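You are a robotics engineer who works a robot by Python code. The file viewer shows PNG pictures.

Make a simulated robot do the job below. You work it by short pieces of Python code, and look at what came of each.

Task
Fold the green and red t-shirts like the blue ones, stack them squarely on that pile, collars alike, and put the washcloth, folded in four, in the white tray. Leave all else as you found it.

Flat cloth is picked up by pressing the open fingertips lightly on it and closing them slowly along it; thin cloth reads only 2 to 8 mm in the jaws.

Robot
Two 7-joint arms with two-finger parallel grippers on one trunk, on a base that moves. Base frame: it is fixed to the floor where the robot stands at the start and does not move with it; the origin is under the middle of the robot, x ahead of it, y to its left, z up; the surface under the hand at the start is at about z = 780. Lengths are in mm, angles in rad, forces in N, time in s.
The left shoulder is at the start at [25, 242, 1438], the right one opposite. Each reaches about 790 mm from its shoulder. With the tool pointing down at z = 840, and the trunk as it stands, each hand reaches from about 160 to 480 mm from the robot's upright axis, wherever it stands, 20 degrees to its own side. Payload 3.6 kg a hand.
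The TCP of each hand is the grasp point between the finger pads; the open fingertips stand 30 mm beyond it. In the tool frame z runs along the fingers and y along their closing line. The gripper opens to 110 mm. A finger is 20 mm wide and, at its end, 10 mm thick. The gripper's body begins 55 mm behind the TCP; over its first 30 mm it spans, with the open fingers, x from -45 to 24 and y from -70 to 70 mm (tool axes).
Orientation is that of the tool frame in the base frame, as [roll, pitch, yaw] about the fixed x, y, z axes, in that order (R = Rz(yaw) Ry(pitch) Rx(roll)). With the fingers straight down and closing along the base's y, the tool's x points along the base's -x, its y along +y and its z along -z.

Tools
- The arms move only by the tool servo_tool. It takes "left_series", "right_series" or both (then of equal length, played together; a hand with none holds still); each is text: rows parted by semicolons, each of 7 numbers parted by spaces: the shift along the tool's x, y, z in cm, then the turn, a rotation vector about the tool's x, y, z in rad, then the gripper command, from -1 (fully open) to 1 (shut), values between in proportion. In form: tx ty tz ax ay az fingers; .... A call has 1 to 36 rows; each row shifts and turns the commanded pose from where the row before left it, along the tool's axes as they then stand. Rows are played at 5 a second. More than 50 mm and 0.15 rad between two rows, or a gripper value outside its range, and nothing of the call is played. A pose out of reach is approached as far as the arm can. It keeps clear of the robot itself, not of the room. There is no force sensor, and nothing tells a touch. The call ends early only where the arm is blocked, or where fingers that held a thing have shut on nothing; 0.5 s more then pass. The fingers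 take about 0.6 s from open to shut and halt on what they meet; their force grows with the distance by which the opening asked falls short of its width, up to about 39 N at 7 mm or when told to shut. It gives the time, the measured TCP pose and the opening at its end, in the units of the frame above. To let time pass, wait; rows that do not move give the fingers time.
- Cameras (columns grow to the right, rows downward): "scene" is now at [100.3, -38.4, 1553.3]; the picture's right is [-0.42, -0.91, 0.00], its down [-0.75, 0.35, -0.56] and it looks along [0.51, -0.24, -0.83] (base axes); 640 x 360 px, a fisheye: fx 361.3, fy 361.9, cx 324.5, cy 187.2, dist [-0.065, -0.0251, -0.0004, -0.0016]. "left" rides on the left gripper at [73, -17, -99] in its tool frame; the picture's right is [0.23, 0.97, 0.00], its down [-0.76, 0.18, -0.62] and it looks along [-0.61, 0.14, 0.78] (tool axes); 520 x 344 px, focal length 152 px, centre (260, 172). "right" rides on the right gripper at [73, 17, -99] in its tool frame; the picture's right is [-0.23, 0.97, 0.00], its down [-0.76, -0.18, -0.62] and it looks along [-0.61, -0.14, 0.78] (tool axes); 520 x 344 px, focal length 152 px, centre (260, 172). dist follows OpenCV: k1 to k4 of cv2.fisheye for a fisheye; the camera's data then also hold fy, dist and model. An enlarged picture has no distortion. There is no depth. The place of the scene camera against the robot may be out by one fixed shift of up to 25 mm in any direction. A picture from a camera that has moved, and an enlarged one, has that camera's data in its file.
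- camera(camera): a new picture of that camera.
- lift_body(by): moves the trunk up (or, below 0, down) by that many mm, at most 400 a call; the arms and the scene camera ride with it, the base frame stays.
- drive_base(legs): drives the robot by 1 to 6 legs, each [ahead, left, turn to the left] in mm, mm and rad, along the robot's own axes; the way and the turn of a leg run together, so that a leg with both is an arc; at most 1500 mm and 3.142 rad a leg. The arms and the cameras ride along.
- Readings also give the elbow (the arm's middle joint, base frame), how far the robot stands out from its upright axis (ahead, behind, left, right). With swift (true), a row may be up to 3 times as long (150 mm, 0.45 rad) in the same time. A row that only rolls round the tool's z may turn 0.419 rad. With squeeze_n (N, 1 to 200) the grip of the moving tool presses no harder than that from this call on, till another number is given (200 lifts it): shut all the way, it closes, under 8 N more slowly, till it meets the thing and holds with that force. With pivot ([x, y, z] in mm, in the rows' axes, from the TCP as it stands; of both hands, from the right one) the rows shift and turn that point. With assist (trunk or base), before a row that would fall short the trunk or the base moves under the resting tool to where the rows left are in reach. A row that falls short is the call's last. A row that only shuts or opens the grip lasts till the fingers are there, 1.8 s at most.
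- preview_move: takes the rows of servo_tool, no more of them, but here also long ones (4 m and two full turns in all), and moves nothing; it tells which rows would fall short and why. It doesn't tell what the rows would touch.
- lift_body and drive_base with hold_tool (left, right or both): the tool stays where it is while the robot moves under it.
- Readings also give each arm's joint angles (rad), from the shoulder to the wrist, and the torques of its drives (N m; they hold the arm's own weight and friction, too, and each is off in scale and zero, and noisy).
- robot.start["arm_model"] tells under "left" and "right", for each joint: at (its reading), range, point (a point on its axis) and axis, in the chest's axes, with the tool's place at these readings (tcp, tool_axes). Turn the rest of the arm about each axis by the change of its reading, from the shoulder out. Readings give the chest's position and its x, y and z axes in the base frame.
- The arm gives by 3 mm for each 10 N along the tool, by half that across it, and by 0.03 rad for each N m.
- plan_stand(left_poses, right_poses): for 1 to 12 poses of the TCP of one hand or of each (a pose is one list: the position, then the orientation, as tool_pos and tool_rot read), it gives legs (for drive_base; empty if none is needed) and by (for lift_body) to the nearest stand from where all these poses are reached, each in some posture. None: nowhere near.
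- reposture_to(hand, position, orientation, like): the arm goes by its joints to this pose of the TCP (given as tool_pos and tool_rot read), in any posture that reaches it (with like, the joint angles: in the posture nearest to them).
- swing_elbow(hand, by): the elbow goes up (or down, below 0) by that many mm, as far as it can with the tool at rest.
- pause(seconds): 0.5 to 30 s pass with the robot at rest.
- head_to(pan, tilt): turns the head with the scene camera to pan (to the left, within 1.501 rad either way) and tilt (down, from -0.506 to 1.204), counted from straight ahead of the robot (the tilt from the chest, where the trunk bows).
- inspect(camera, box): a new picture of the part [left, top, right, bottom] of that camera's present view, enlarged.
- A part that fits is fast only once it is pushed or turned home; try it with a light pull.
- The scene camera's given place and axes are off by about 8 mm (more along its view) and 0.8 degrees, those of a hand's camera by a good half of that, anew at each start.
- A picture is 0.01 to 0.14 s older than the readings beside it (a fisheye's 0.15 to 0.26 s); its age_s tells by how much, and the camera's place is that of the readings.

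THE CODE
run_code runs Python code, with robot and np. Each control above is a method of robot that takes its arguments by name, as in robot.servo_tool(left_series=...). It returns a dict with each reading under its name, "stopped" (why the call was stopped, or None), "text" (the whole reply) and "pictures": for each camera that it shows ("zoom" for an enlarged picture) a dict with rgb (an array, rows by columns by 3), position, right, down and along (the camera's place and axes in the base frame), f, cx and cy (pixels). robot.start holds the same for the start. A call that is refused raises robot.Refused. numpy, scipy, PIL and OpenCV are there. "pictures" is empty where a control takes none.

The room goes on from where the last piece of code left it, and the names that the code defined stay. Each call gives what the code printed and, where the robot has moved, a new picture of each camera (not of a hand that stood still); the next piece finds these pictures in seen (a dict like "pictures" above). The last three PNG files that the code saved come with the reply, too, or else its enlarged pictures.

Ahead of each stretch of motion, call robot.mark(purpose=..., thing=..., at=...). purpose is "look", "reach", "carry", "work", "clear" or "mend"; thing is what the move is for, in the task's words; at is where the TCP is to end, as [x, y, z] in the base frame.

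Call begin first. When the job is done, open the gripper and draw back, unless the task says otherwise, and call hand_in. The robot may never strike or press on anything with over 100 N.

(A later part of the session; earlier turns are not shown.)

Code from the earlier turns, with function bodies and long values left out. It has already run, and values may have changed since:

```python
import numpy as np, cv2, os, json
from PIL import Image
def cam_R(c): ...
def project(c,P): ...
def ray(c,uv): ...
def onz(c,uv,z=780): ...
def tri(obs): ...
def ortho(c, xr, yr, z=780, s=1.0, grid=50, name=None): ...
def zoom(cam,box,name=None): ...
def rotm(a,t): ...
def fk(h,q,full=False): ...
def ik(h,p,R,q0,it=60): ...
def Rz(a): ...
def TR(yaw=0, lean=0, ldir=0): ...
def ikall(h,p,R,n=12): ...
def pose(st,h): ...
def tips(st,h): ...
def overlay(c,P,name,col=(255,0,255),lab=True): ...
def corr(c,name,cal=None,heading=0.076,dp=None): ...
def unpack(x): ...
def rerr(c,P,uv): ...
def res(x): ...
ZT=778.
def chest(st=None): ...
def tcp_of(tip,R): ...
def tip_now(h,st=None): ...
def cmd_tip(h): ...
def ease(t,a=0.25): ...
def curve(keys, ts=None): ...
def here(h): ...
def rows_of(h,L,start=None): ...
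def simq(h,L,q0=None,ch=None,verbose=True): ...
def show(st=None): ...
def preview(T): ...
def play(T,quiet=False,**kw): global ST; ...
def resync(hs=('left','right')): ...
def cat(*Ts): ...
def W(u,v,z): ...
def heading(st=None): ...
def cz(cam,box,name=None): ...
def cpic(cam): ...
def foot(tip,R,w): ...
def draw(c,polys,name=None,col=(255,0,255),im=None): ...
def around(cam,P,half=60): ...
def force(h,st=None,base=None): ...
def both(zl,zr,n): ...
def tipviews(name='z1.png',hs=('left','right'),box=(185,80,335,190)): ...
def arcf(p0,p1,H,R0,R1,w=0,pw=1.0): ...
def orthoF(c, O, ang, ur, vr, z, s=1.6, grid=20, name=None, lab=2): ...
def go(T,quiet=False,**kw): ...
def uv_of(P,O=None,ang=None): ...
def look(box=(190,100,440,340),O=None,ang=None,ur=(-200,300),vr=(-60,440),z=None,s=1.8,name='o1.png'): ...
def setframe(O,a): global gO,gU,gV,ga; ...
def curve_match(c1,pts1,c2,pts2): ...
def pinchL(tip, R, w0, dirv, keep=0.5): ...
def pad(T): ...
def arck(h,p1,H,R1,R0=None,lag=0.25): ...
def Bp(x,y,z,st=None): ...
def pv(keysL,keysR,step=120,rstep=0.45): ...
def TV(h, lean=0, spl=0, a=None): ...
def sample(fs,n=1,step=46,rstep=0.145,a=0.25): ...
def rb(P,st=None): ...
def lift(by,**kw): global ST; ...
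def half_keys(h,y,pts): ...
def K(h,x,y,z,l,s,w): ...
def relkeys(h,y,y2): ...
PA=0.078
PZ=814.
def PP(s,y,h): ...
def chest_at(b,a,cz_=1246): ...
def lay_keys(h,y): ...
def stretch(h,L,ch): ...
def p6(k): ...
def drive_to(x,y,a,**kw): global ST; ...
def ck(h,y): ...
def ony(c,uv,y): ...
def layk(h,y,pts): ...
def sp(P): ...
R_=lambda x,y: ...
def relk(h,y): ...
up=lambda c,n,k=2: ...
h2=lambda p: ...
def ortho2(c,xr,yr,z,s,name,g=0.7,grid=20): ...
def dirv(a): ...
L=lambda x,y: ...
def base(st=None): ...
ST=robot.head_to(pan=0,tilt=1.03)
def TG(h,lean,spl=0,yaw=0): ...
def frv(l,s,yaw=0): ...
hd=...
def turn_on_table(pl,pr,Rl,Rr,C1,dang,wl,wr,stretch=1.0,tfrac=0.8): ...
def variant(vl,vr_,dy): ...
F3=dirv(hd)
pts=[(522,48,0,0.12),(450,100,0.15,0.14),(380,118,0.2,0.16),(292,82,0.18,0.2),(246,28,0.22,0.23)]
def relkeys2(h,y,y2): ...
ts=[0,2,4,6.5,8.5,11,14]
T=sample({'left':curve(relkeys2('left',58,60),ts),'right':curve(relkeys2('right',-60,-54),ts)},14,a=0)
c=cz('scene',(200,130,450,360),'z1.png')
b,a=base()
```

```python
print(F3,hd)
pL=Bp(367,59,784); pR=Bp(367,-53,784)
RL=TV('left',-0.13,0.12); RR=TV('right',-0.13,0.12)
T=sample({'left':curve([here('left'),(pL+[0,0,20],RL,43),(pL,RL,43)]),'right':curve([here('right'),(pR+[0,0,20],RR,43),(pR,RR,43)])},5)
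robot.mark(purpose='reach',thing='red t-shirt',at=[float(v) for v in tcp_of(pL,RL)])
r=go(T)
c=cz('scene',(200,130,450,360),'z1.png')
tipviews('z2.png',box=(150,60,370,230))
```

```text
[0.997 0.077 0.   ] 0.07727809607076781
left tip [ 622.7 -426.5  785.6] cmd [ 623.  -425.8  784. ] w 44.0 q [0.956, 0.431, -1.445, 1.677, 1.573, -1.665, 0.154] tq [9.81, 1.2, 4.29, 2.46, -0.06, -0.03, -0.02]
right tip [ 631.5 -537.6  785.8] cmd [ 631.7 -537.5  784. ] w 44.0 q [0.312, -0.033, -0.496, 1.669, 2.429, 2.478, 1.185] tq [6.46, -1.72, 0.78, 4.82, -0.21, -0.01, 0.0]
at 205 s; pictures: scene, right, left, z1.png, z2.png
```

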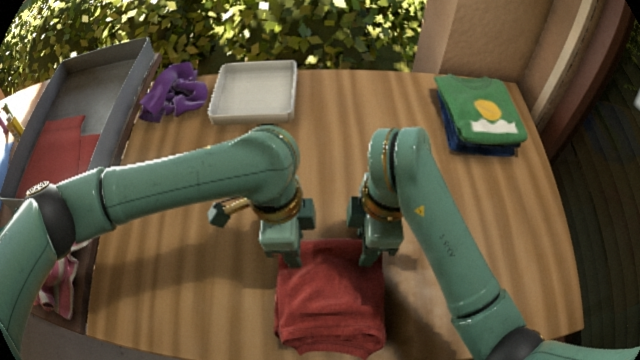

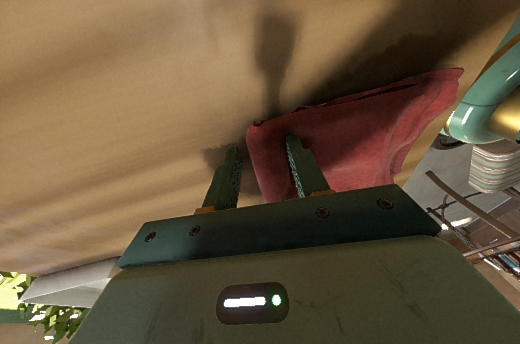

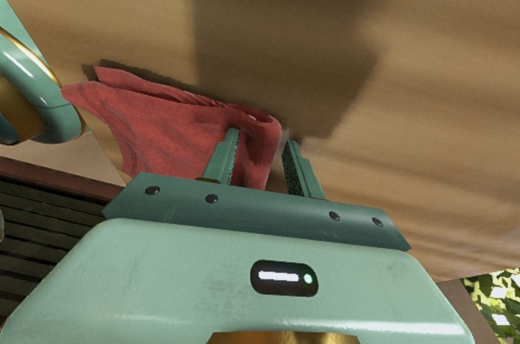

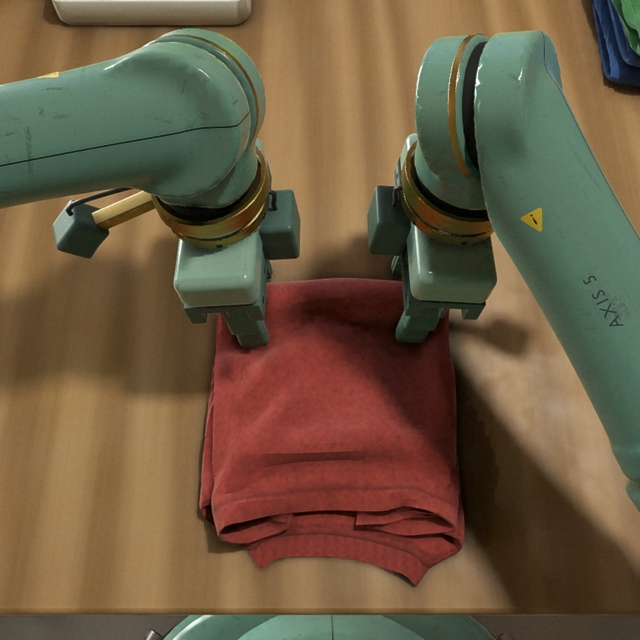

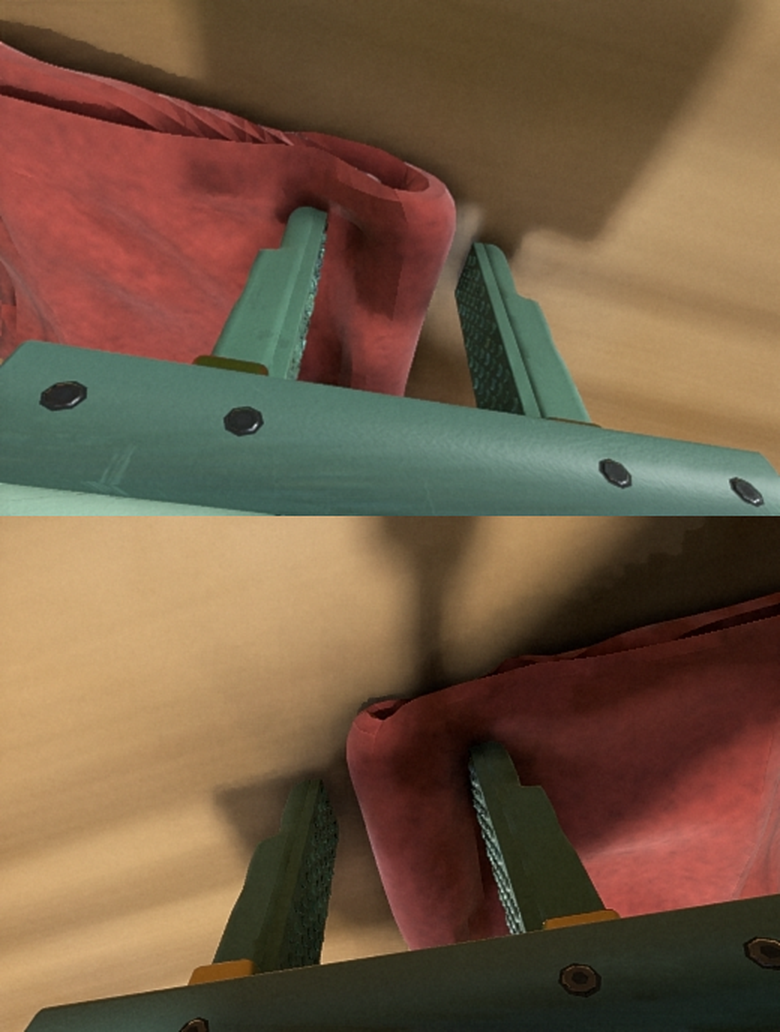

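```python
robot.mark(purpose='reach',thing='red t-shirt',at=[float(v) for v in tcp_of(pL,RL)])
T={'left':pinchL(pL,RL,43,-F3,0.33),'right':pinchL(pR,RR,43,-F3,0.33)}
r=go(T)
print(ST['left_width'],ST['right_width'])
if r and min(ST['left_width'],ST['right_width'])>5:
    T=sample({'left':curve([here('left'),K('left',352,59,45,-0.05,0.12,0)]),'right':curve([here('right'),K('right',352,-53,45,-0.05,0.12,0)])},3)
    robot.mark(purpose='carry',thing='red t-shirt',at=[float(v) for v in tcp_of(*T['left'][-1][:2])])
    r=go(T)
c=cz('scene',(200,130,450,360),'z1.png')
tipviews('z2.png',box=(150,60,370,230))
```

```text
left tip [ 611.  -427.6  787.5] cmd [ 609.5 -426.9  784. ] w 8.5 q [0.948, 0.449, -1.454, 1.73, 1.559, -1.662, 0.194] tq [7.01, 0.73, 2.02, 2.42, 0.26, -0.11, 0.02]
right tip [ 619.3 -537.5  787.5] cmd [ 618.2 -538.5  784. ] w 7.4 q [0.283, -0.019, -0.517, 1.723, 2.41, 2.501, 1.189] tq [3.31, -2.18, -0.16, 3.1, 0.04, 0.09, 0.08]
8.5 7.4
left tip [ 606.9 -427.6  823. ] cmd [ 607.6 -427.   823. ] w 7.8 q [1.002, 0.487, -1.47, 1.892, 1.546, -1.728, 0.342] tq [11.22, 0.47, 5.57, 3.12, 0.11, -0.09, -0.02]
right tip [ 615.2 -538.6  823.2] cmd [ 616.2 -538.7  823. ] w 7.0 q [0.298, 0.042, -0.586, 1.883, 2.353, 2.628, 1.187] tq [6.54, -2.18, 1.48, 5.56, 0.3, 0.05, -0.03]
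at 208 s; pictures: scene, right, left, z1.png, z2.png
```

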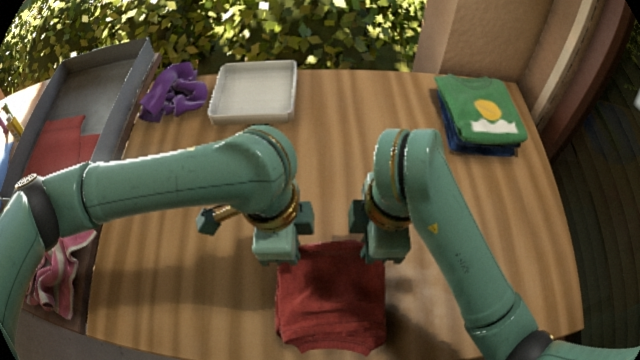

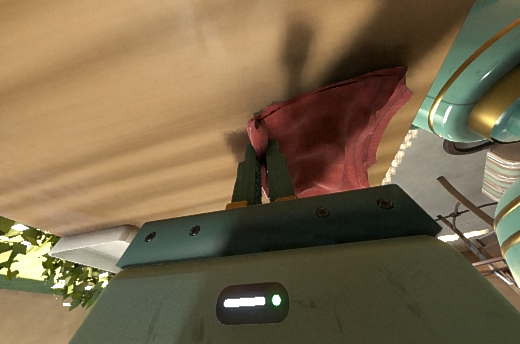

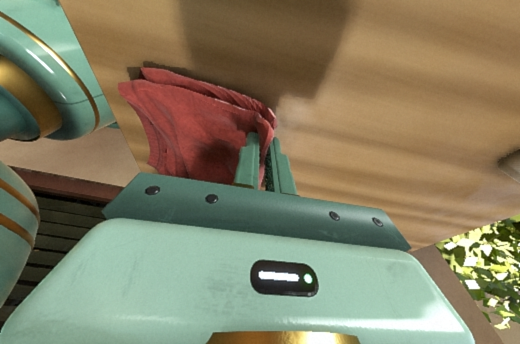

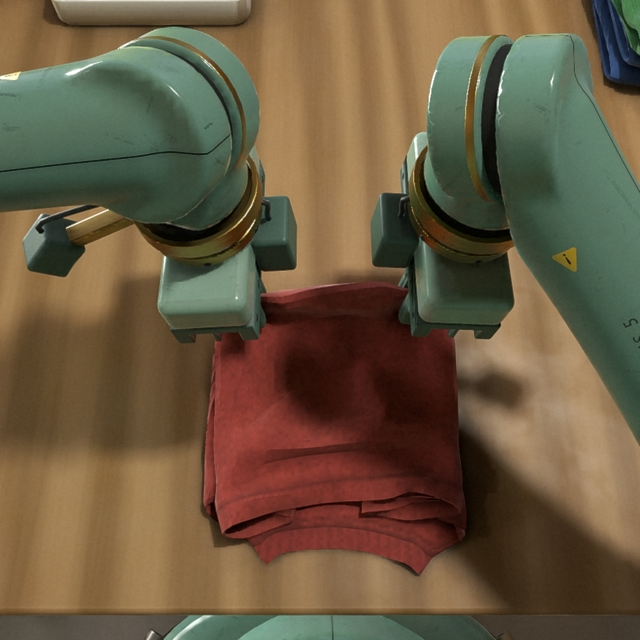

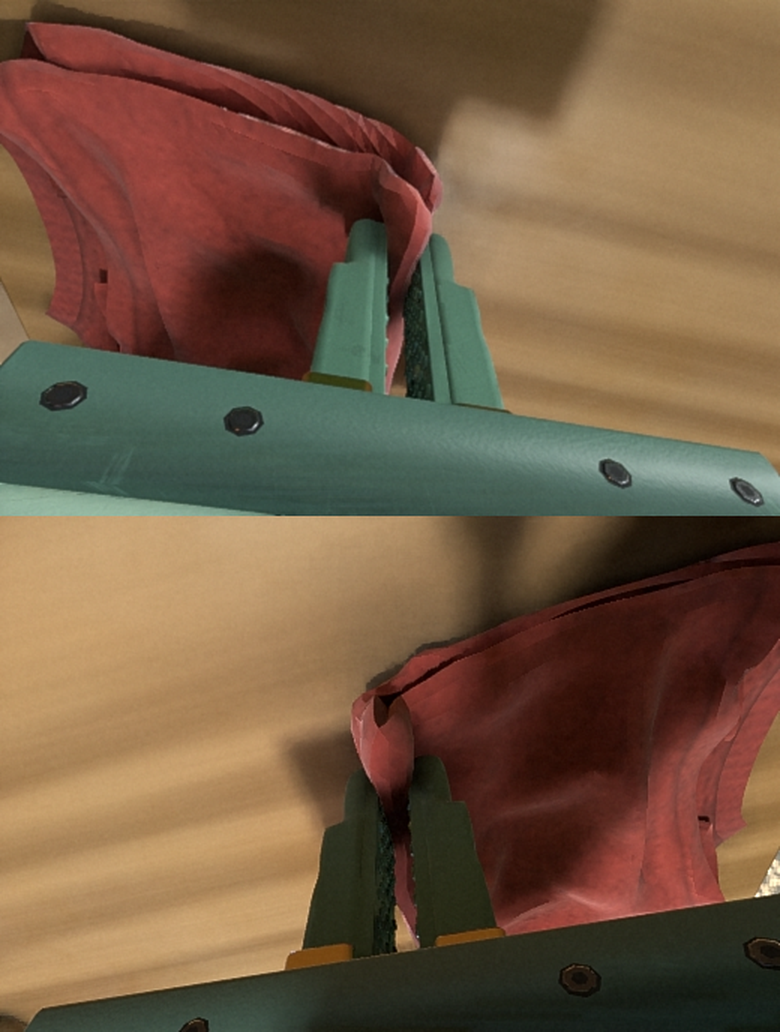

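```python
zl=zoom('left',(225,85,305,185),'z1.png'); zr=zoom('right',(220,100,300,200),'z2.png')
c=cz('scene',(270,215,390,290),'z3.png')
```

```text
at 208 s; pictures: z1.png, z2.png, z3.png
```

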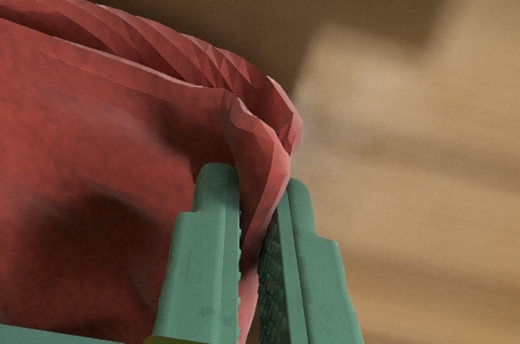

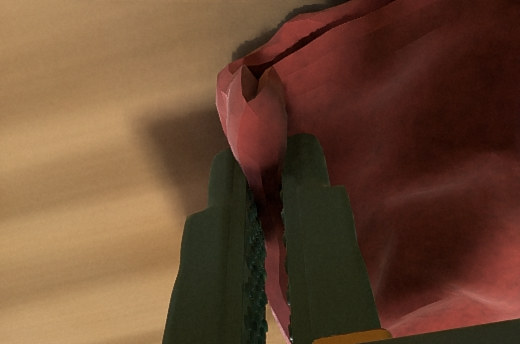

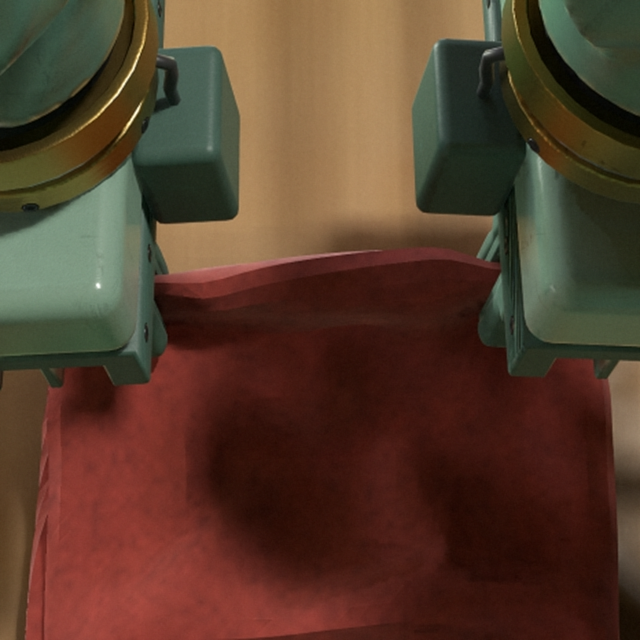

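```python
def lk(h,y): return [here(h),K(h,365,y,130,0.25,0.12,0),K(h,430,y,228,0.6,0.12,0),K(h,520,y,293,0.8,0.12,0)]
T=sample({'left':curve(lk('left',59)),'right':curve(lk('right',-53))},13)
print(len(T['left']),preview(T))
robot.mark(purpose='carry',thing='red t-shirt',at=[float(v) for v in tcp_of(*T['left'][-1][:2])])
r=go(T)
print(ST['right_elbow'],ST['left_elbow'])
c=cz('scene',(200,60,450,300),'z1.png')
tipviews('z2.png',box=(130,20,390,230))
```

```text
13 every row is in reach
left tip [ 774.6 -415.5 1070.7] cmd [ 775.4 -414.2 1071. ] w 7.8 q [1.382, 0.501, -1.335, 2.121, 1.243, -1.95, 0.483] tq [12.43, 1.41, 6.55, 1.46, -0.86, -0.39, 0.07]
right tip [ 783.  -525.7 1070.9] cmd [ 784.1 -525.9 1071. ] w 6.7 q [0.707, 0.009, -0.602, 2.108, 2.227, 2.405, 1.246] tq [8.3, -2.64, 2.52, 4.18, -0.56, -0.52, 0.05]
[532.0, -721.1, 1001.1] [566.1, -122.1, 1167.9]
at 212 s; pictures: scene, right, left, z1.png, z2.png
```

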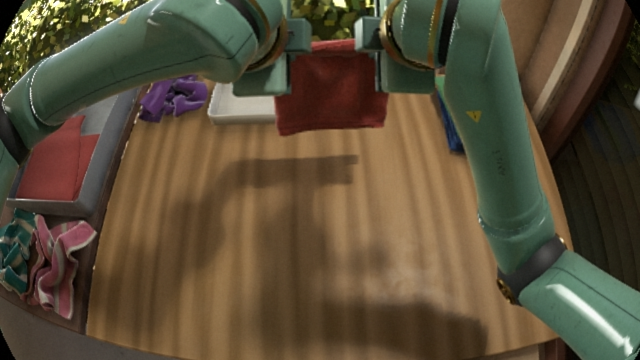

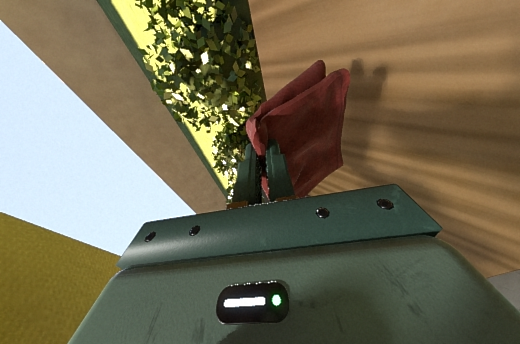

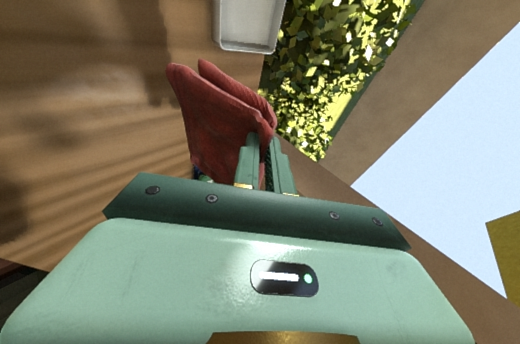

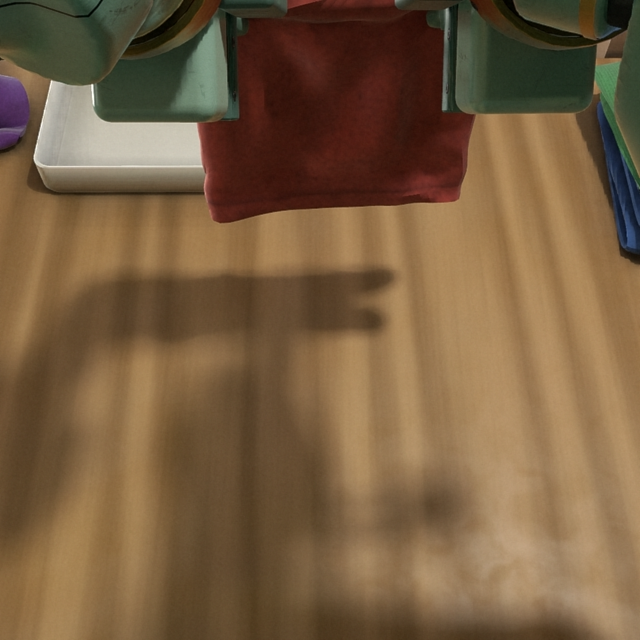

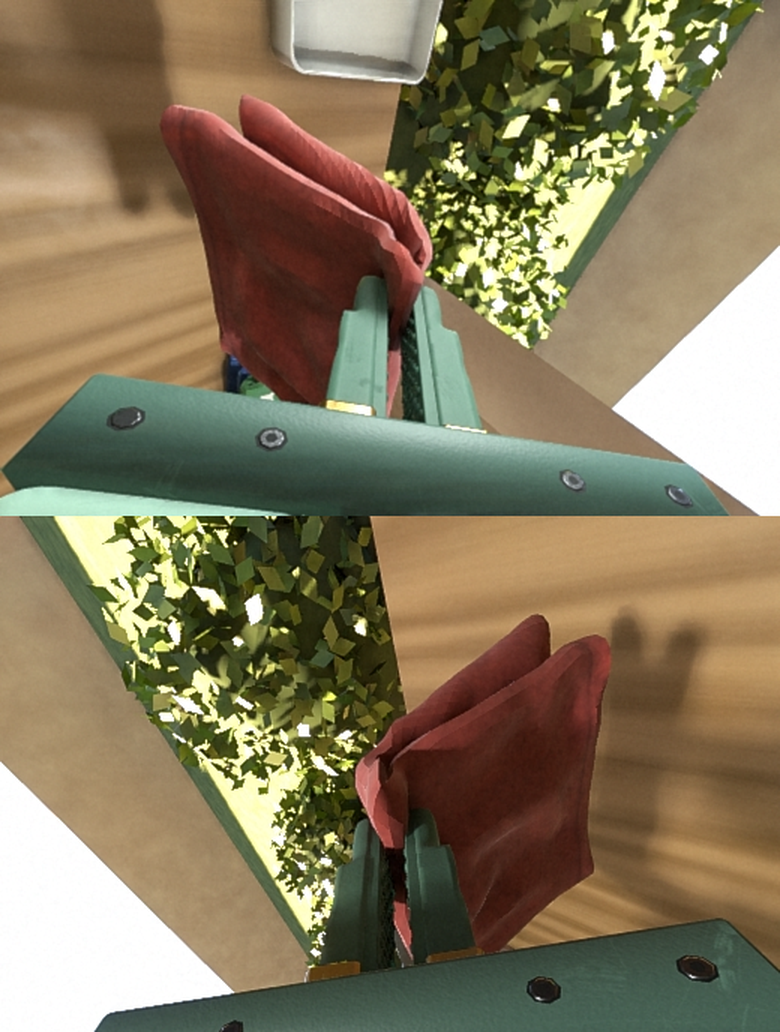

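```python
robot.mark(purpose='carry',thing='red t-shirt',at=[800.0,-650.0,1090.0])
r=drive_to(300,-635,-0.15)
ST=robot.head_to(pan=-0.1,tilt=0.85); resync()
print(ST['right_elbow'],sp(cmd_tip('left')),sp(cmd_tip('right')),ST['left_width'],ST['right_width'],ST['chest position'])
def lay1(h,y): return layk(h,y,[(120,258,0.9),(197,222,0.97)])
sep=np.linalg.norm(cmd_tip('left')-cmd_tip('right')); print(sep)
T=sample({'left':curve(lay1('left',-4+sep/2)),'right':curve(lay1('right',-4-sep/2))},8)
print(len(T['left']),preview(T))
```

```text
stopped None [300.7, -635.5, -0.146] [336.5, -641.8, 1245.4] -0.149 [530.0, 320.0, 430.0, 310.0]
[517.0, -898.0, 1001.0] [-20. 137. 256.] [-44.  29. 257.] 7.8 6.7 [336.5, -640.9, 1245.6]
110.5850308713027
9 every row is in reach
at 215 s; pictures: scene, right, left
```

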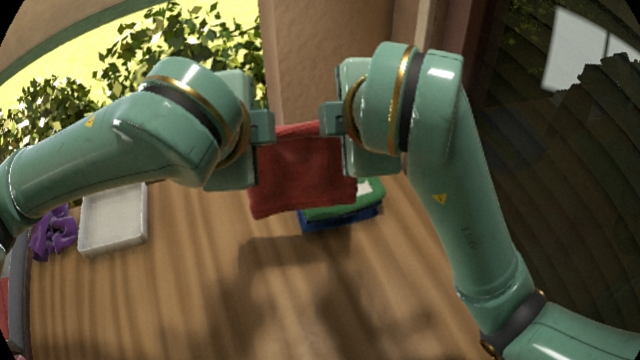

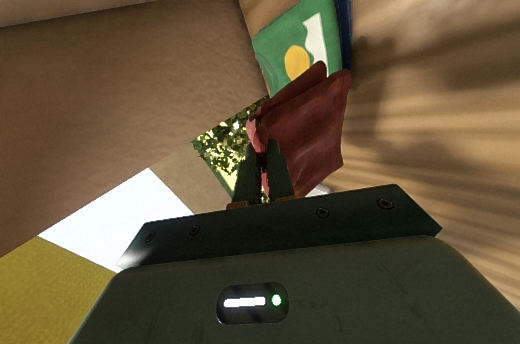

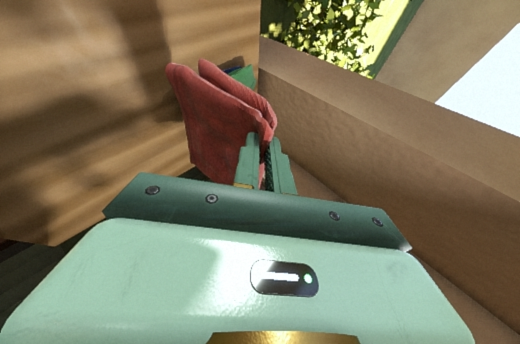

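```python
robot.mark(purpose='carry',thing='red t-shirt',at=[float(v) for v in tcp_of(*T['left'][-1][:2])])
r=go(T)
print(ST['right_elbow'])
c=cz('scene',(260,90,440,250),'z1.png')
zl=cz('left',(130,20,330,190),'z2.png'); zr=cz('right',(200,20,400,190),'z3.png')
```

```text
left tip [1043.7 -724.2 1037. ] cmd [1044.4 -723.5 1036. ] w 7.8 q [1.447, -0.007, -1.428, 0.881, 0.759, -1.239, 0.075] tq [18.43, -0.64, 4.91, 1.41, -0.68, -0.2, 0.05]
right tip [1052.5 -833.9 1036.3] cmd [1053.  -833.8 1036. ] w 6.7 q [1.07, -0.276, 0.202, 0.948, 2.859, 1.148, 0.915] tq [13.13, -1.86, -2.27, 6.81, 0.38, -0.5, 0.02]
[594.0, -842.9, 1096.0]
at 218 s; pictures: scene, right, left, z1.png, z2.png, z3.png
```

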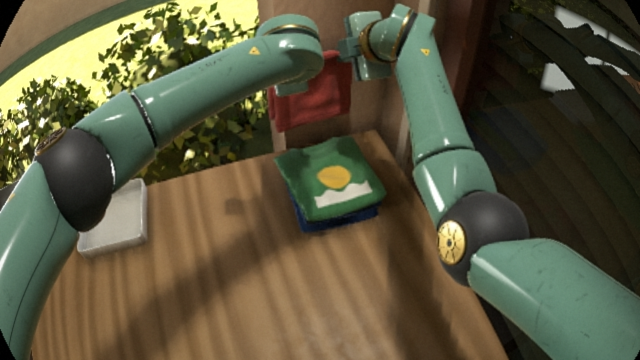

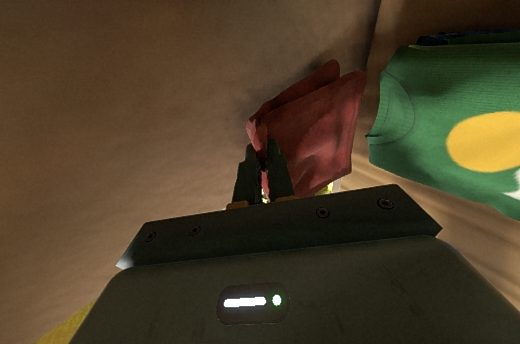

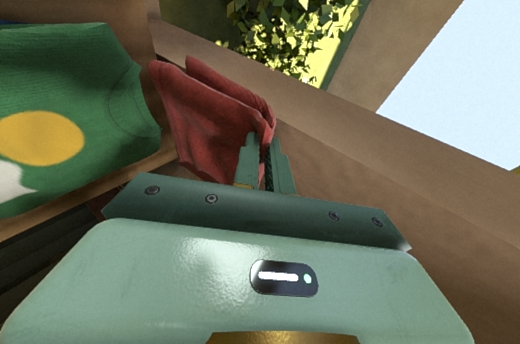

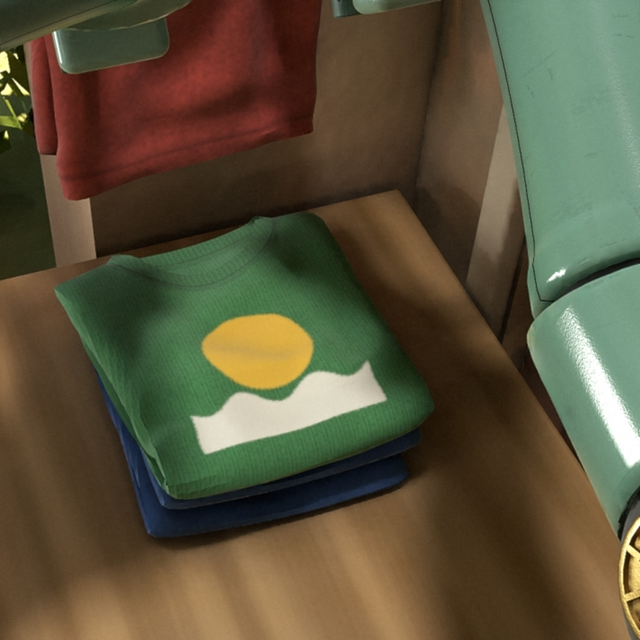

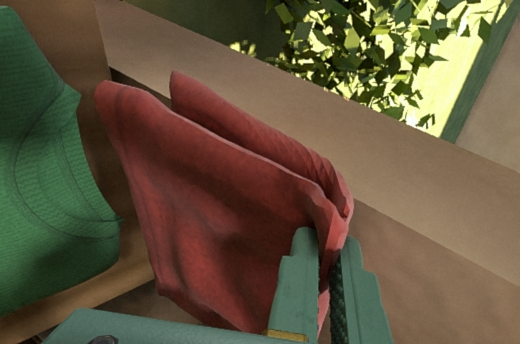

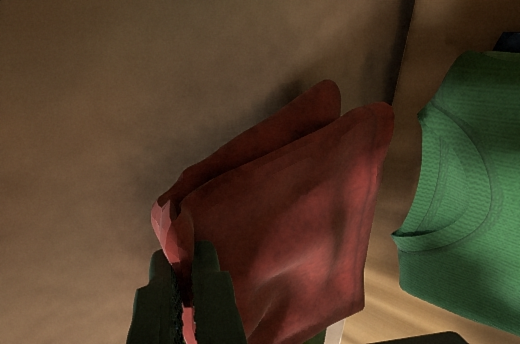

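```python
def t3(nm,obs):
    o=tri(obs); P=o[0] if isinstance(o,tuple) else o
    print(nm,sp(np.array(P)),o[1] if isinstance(o,tuple) else '')
t3('hemL',[(zl,(99,90)),(zr,(362,312)),(c,(65,198))])
t3('hemR',[(zl,(160,292)),(zr,(390,106)),(c,(313,132))])
t3('shL',[(zl,(173,72)),(c,(43,153))])
t3('gcolL',[(zl,(80,98)),(zr,(392,237)),(c,(108,257))])
t3('gcolR',[(zl,(120,220)),(zr,(418,115)),(c,(272,218))])
t3('gshL',[(zl,(38,7)),(c,(54,288))])
t3('gshR',[(zr,(460,53)),(c,(312,211))])
```

```text
hemL [178.  75.  81.] [np.float64(3.1500715904765624), np.float64(1.9951029343426823), np.float64(1.3358811902625447)]
hemR [189. -81.  80.] [np.float64(1.9639193908498873), np.float64(2.5952533530827324), np.float64(4.064437311199843)]
shL [234.  78.  69.] [np.float64(1.4072218583975238), np.float64(1.4070432478241568)]
gcolL [200.  49.   7.] [np.float64(2.6828600441409605), np.float64(1.0779766010948126), np.float64(2.384458988569539)]
gcolR [204. -55.   6.] [np.float64(4.847909887683502), np.float64(5.987376878623869), np.float64(10.045522022544507)]
gshL [203.  88. -16.] [np.float64(1.1768384030857315), np.float64(1.17680757804051)]
gshR [189. -86.  14.] [np.float64(1.6887549305311989), np.float64(1.6886098167365395)]
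at 218 s; pictures: none, as the robot has not moved
```

```python
yl,yr=-3+sep/2,-3-sep/2
pts=[(189,180,0.92),(180,155,0.88),(139,147,0.85),(93,127,0.8)]
T=sample({'left':curve(layk('left',yl,pts)),'right':curve(layk('right',yr-0,[(s-3,h_,l) for s,h_,l in pts]))},12)
print(len(T['left']),preview(T))
robot.mark(purpose='carry',thing='red t-shirt',at=[float(v) for v in tcp_of(*T['left'][-1][:2])])
r=go(T)
print(ST['right_elbow'])
c=cz('scene',(250,90,430,250),'z1.png')
zl=cz('left',(150,20,350,190),'z2.png'); zr=cz('right',(180,20,380,190),'z3.png')
```

```text
12 every row is in reach
left tip [ 940.2 -731.6  942.3] cmd [ 940.6 -730.6  941. ] w 7.8 q [1.258, 0.086, -1.445, 1.243, 0.812, -1.513, 0.333] tq [15.77, -1.52, 5.73, 2.08, -0.74, -0.18, 0.0]
right tip [ 945.4 -841.7  941.2] cmd [ 946.3 -841.1  941. ] w 6.7 q [0.679, -0.276, 0.112, 1.415, 2.749, 1.466, 0.813] tq [10.53, -2.65, -2.12, 6.9, 0.48, -0.39, 0.07]
[518.9, -829.1, 1007.9]
at 221 s; pictures: scene, right, left, z1.png, z2.png, z3.png
```

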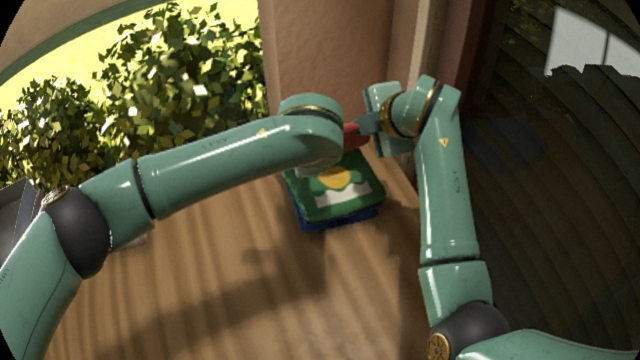

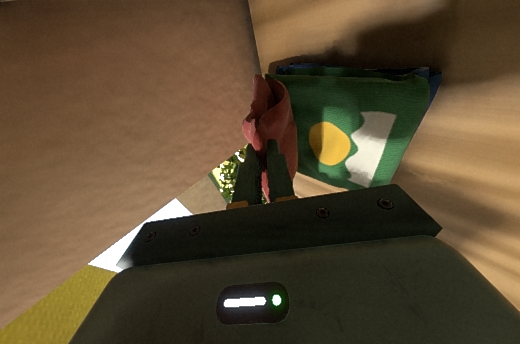

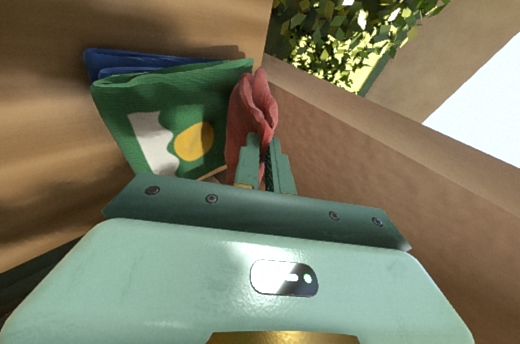

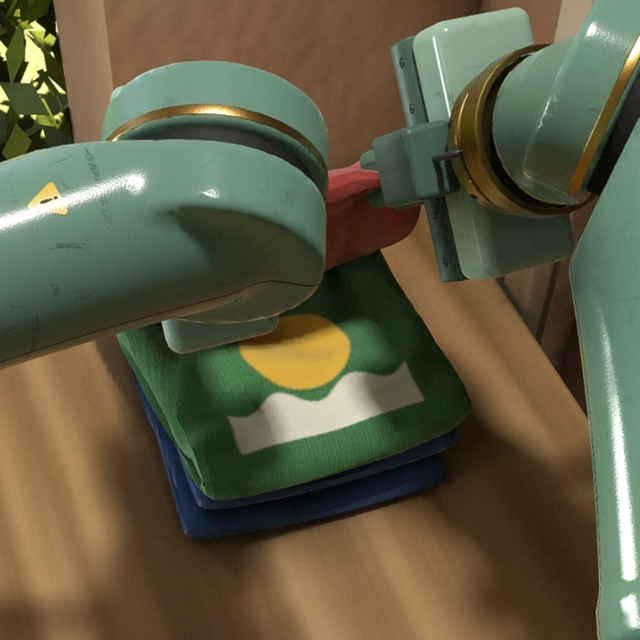

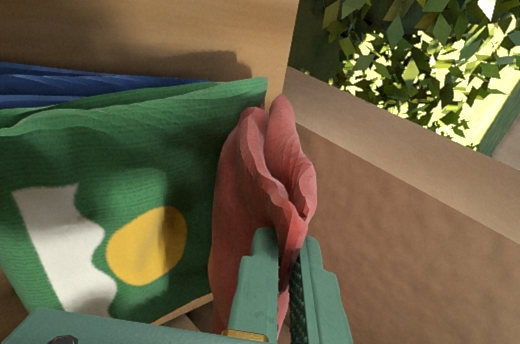

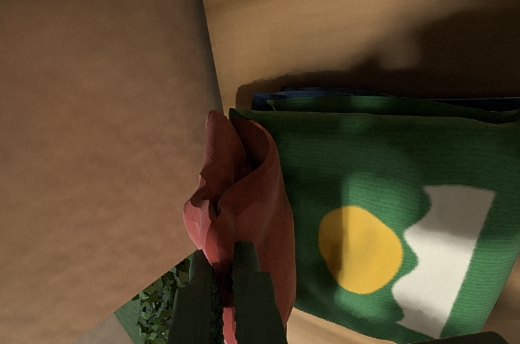

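```python
for nm,cc,uv in [('hemL',zl,(252,107)),('gshL',zl,(267,77)),('shL',zl,(281,96)),('hemR',zr,(243,119)),('gshR',zr,(231,108)),('shR',zr,(212,111))]:
    print(nm,[sp(onz(cc,uv,PZ+h_)) for h_ in (0,12,24)])
zl0=cz('left',(60,30,280,200),'z2.png'); zr0=cz('right',(240,30,460,200),'z3.png')
for nm,uv in [('gNL',(222,498)),('gNR',(471,410))]: print(nm,sp(onz(c,uv,PZ+8)))
for nm,uv in [('bNL',(188,537)),('bNR',(443,483))]: print(nm,sp(onz(c,uv,783)))
```

```text
hemL [array([179.,  70.,   0.]), array([168.,  74.,  12.]), array([157.,  78.,  24.])]
gshL [array([190.,  89.,   0.]), array([178.,  92.,  12.]), array([167.,  95.,  24.])]
shL [array([209.,  77.,   0.]), array([196.,  81.,  12.]), array([183.,  84.,  24.])]
hemR [array([186., -74.,   0.]), array([174., -79.,  12.]), array([162., -83.,  24.])]
gshR [array([197., -82.,   0.]), array([184., -86.,  12.]), array([172., -90.,  24.])]
shR [array([219., -80.,   0.]), array([206., -84.,  12.]), array([192., -88.,  24.])]
gNL [-1. 60.  8.]
gNR [ 11. -93.   8.]
bNL [  6.  80. -31.]
bNR [ -7. -72. -31.]
at 221 s; pictures: z2.png, z3.png
```

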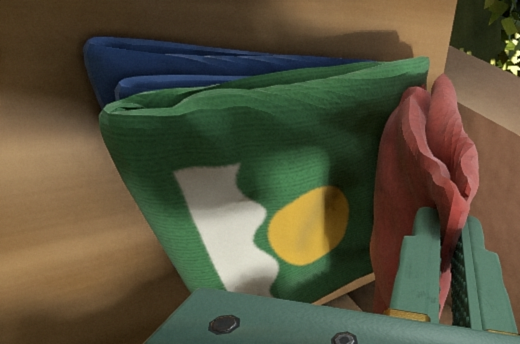

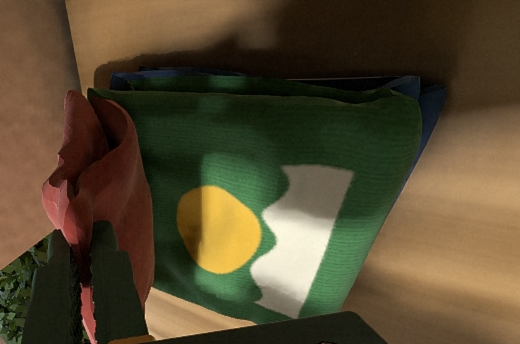

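```python
yl,yr=-4.5+sep/2,-4.5-sep/2
pts=[(50,84,0.75),(20,33,0.7)]
T=sample({'left':curve(layk('left',yl,pts)),'right':curve(layk('right',yr,pts))},8)
print(len(T['left']),preview(T))
robot.mark(purpose='carry',thing='red t-shirt',at=[float(v) for v in tcp_of(*T['left'][-1][:2])])
r=go(T)
print(ST['right_elbow'])
c=cz('scene',(250,100,430,260),'z1.png')
zl=cz('left',(170,20,370,190),'z2.png'); zr=cz('right',(160,20,360,190),'z3.png')
```

```text
8 every row is in reach
left tip [ 867.7 -738.8  848.1] cmd [ 868.  -737.8  847. ] w 7.8 q [1.1, 0.07, -1.531, 1.285, 0.749, -1.511, 0.469] tq [13.28, -2.49, 5.22, 2.89, -0.42, -0.2, 0.03]
right tip [ 876.6 -848.4  847.2] cmd [ 876.6 -848.1  847. ] w 6.7 q [0.436, -0.188, 0.028, 1.511, 2.841, 1.415, 0.862] tq [8.19, -1.59, -1.18, 6.31, 0.19, -0.2, -0.03]
[455.9, -845.0, 964.0]
at 224 s; pictures: scene, right, left, z1.png, z2.png, z3.png
```

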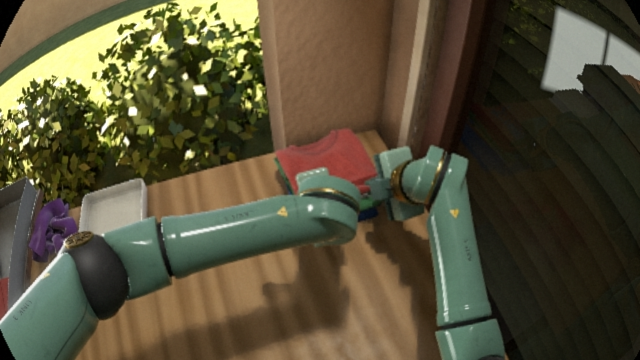

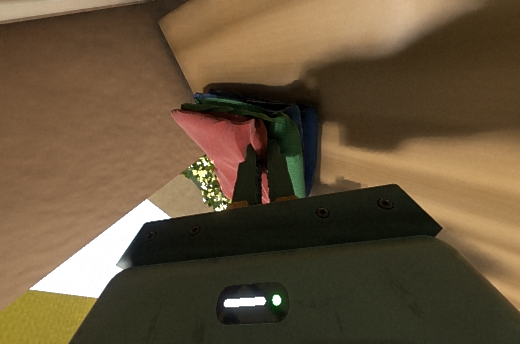

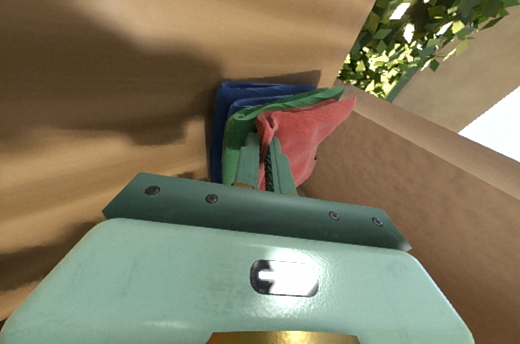

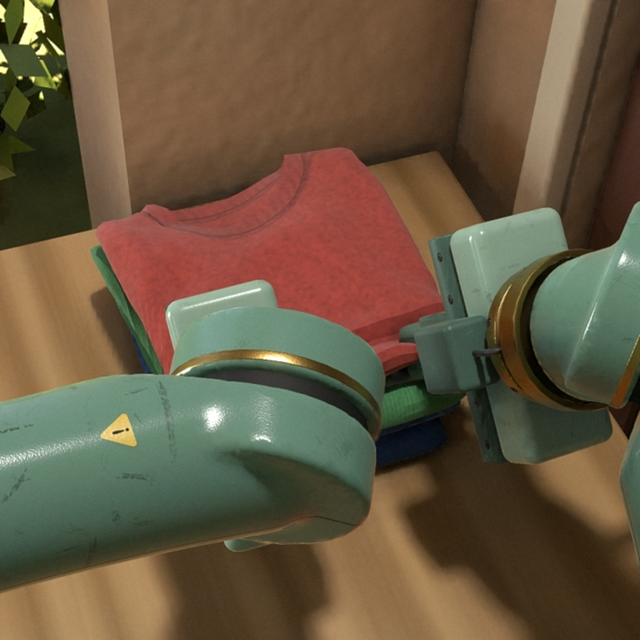

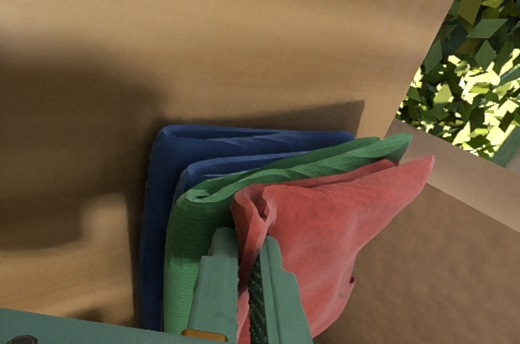

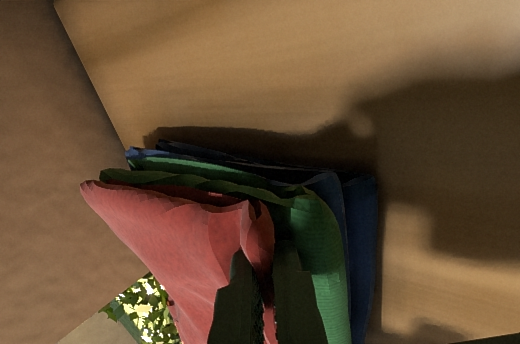

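```python
t3('rshL',[(zl,(433,158)),(c,(98,228))])
t3('gshL',[(zl,(410,137)),(c,(92,249))])
t3('rshR',[(zr,(82,187)),(c,(345,149))])
for nm,uv in [('colL',(148,205)),('colR',(285,156))]: print(nm,[sp(onz(c,uv,PZ+h_)) for h_ in (15,25,35)])
for nm,cc,uv,hh in [('rNL',zl,(234,205),30),('gNL',zl,(177,205),10),('b2NL',zl,(183,172),-8),('b1NL',zl,(160,135),-28),('rNR',zr,(270,215),30),('gNR',zr,(320,200),10),('b2NR',zr,(338,178),-8),('b1NR',zr,(373,180),-28)]:
    print(nm,sp(onz(cc,uv,PZ+hh)))
```

```text
rshL [163.  86.  40.] [np.float64(1.2983994745526843), np.float64(1.2989716436626406)]
gshL [171.  90.  17.] [np.float64(0.7241846104517585), np.float64(0.7257626731331209)]
rshR [184. -81.  37.] [np.float64(1.3198375143202747), np.float64(1.3196659024322008)]
colL [array([199.,  46.,  15.]), array([189.,  48.,  25.]), array([178.,  50.,  35.])]
colR [array([215., -52.,  15.]), array([204., -48.,  25.]), array([193., -44.,  35.])]
rNL [12. 73. 30.]
gNL [-2. 64. 10.]
b2NL [11. 69. -8.]
b1NL [  9.  78. -28.]
rNR [ 13. -84.  30.]
gNR [  2. -81.  10.]
b2NR [  3. -82.  -8.]
b1NR [ -4. -72. -28.]
at 224 s; pictures: none, as the robot has not moved
```

```python
def rl(h,y): return [here(h),(PP(22,y,40),TV(h,0.7,0.12,PA),22),(PP(-22,y,45),TV(h,0.7,0.12,PA),22),(PP(-80,y+(15 if h=='left' else 0),100),TV(h,0.62,0.12,PA),24)]
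ts=[0,3,7,11]
T=sample({'left':curve(rl('left',yl),ts),'right':curve(rl('right',yr),ts)},11,a=0)
print(len(T['left']),preview(T))
robot.mark(purpose='clear',thing='red t-shirt',at=[float(v) for v in tcp_of(*T['left'][-1][:2])])
r=go(T)
print(ST['right_elbow'])
c=cz('scene',(250,100,430,260),'z1.png')
zl=cz('left',(190,20,390,190),'z2.png'); zr=cz('right',(140,20,340,190),'z3.png')
```

```text
11 every row is in reach
left tip [ 766.9 -731.4  915. ] cmd [ 767.1 -730.6  914. ] w 21.8 q [1.038, 0.141, -1.414, 1.777, 1.04, -2.091, 0.768] tq [11.93, -2.76, 5.6, 3.2, -0.51, -0.45, 0.04]
right tip [ 776.7 -855.8  913.4] cmd [ 776.9 -855.8  914. ] w 21.8 q [0.272, -0.068, -0.086, 2.037, 2.648, 1.974, 0.798] tq [6.95, -0.36, -0.02, 5.35, 0.36, -0.13, -0.05]
[403.9, -871.8, 942.0]
at 230 s; pictures: scene, right, left, z1.png, z2.png, z3.png
```

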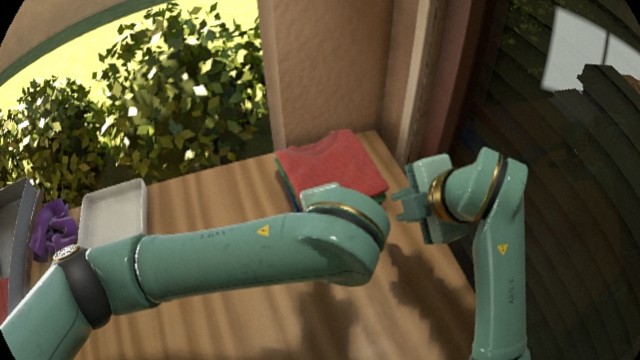

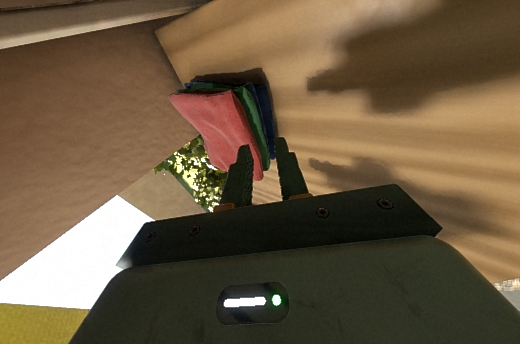

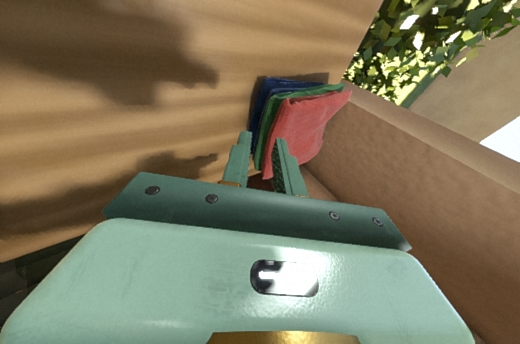

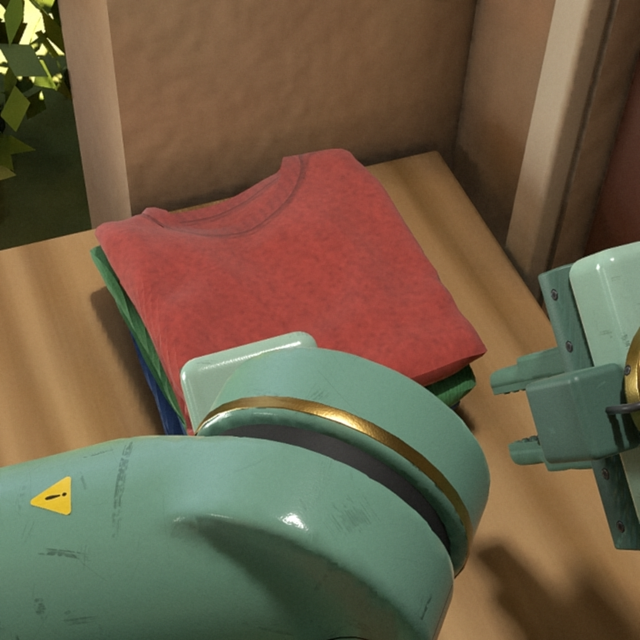

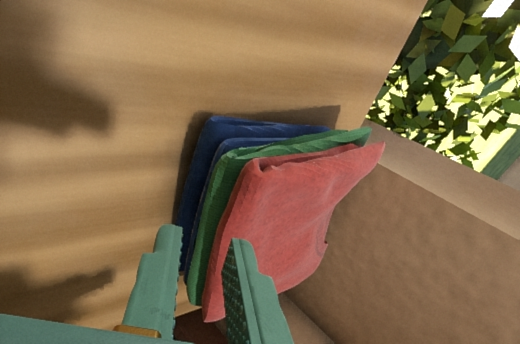

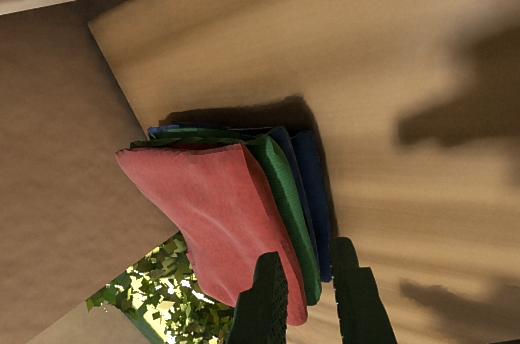

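```python
t3('rNR',[(zl,(204,320)),(zr,(243,144)),(c,(486,352))])
t3('rNL',[(zl,(250,162)),(zr,(303,323))])
cw1=cz('scene',(15,185,100,275),'z1.png')
cw2=cz('scene',(0,160,170,300),'z2.png')
import os; print(sorted(os.listdir('.')))
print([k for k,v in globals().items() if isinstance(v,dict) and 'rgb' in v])
```

```text
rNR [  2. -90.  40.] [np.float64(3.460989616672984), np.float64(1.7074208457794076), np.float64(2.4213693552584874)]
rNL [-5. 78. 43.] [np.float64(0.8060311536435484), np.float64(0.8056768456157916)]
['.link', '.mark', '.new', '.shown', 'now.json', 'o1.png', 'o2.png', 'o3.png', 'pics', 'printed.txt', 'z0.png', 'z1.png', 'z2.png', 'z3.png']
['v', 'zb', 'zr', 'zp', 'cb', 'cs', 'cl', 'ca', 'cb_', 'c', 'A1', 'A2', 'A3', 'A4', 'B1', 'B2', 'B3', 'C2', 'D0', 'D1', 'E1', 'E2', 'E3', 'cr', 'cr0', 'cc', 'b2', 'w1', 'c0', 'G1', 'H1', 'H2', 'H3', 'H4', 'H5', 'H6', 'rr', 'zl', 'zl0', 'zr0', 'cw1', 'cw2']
at 230 s; pictures: z1.png, z2.png
```

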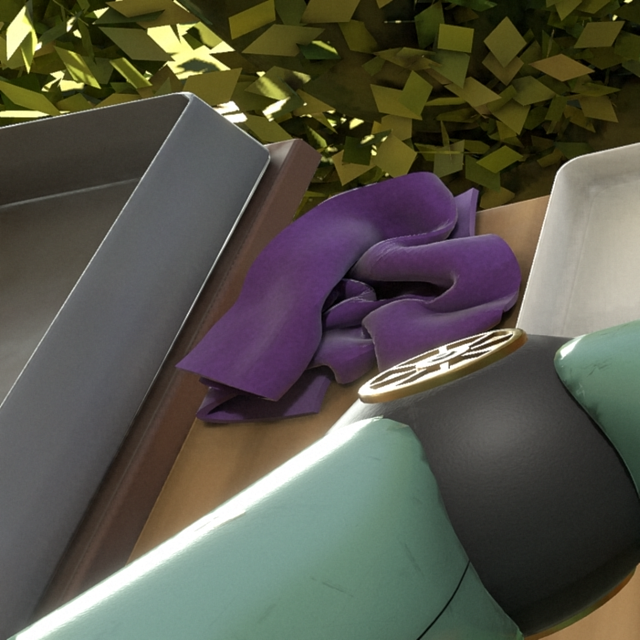

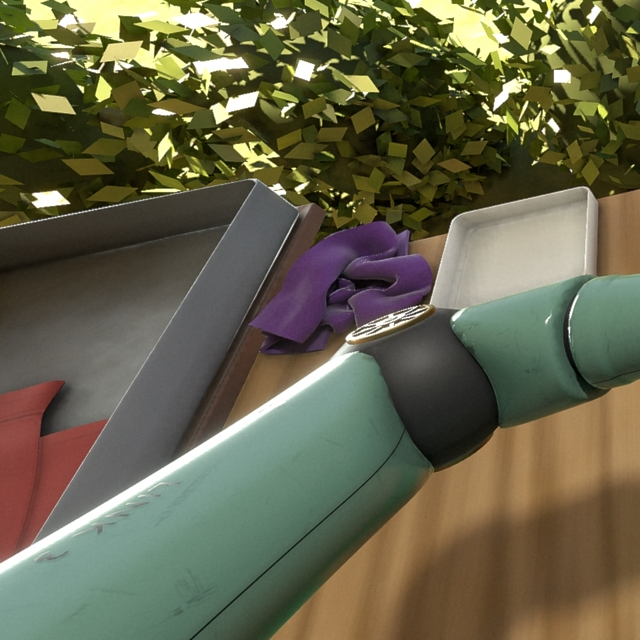

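```python
robot.mark(purpose='reach',thing='washcloth',at=[750.0,-370.0,940.0])
r=drive_to(285,-410,0.12)
ST=robot.head_to(pan=0.15,tilt=0.85); resync()
hd=heading(); F3=np.array([np.cos(hd),np.sin(hd),0]); print(hd,base())
c=cpic('scene') if False else None
s=robot.camera(camera='scene')
Image.fromarray(s['pictures']['scene']['rgb']).resize((1280,720),Image.LANCZOS).save('z1.png')
```

```text
stopped None [281.7, -409.5, 0.125] [321.1, -404.2, 1245.8] 0.123 [520.0, 320.0, 310.0, 300.0]
0.12351157343300055 (array([ 284.395, -407.307]), np.float64(0.12351157343300055))
at 233 s; pictures: scene, right, left, z1.png
```

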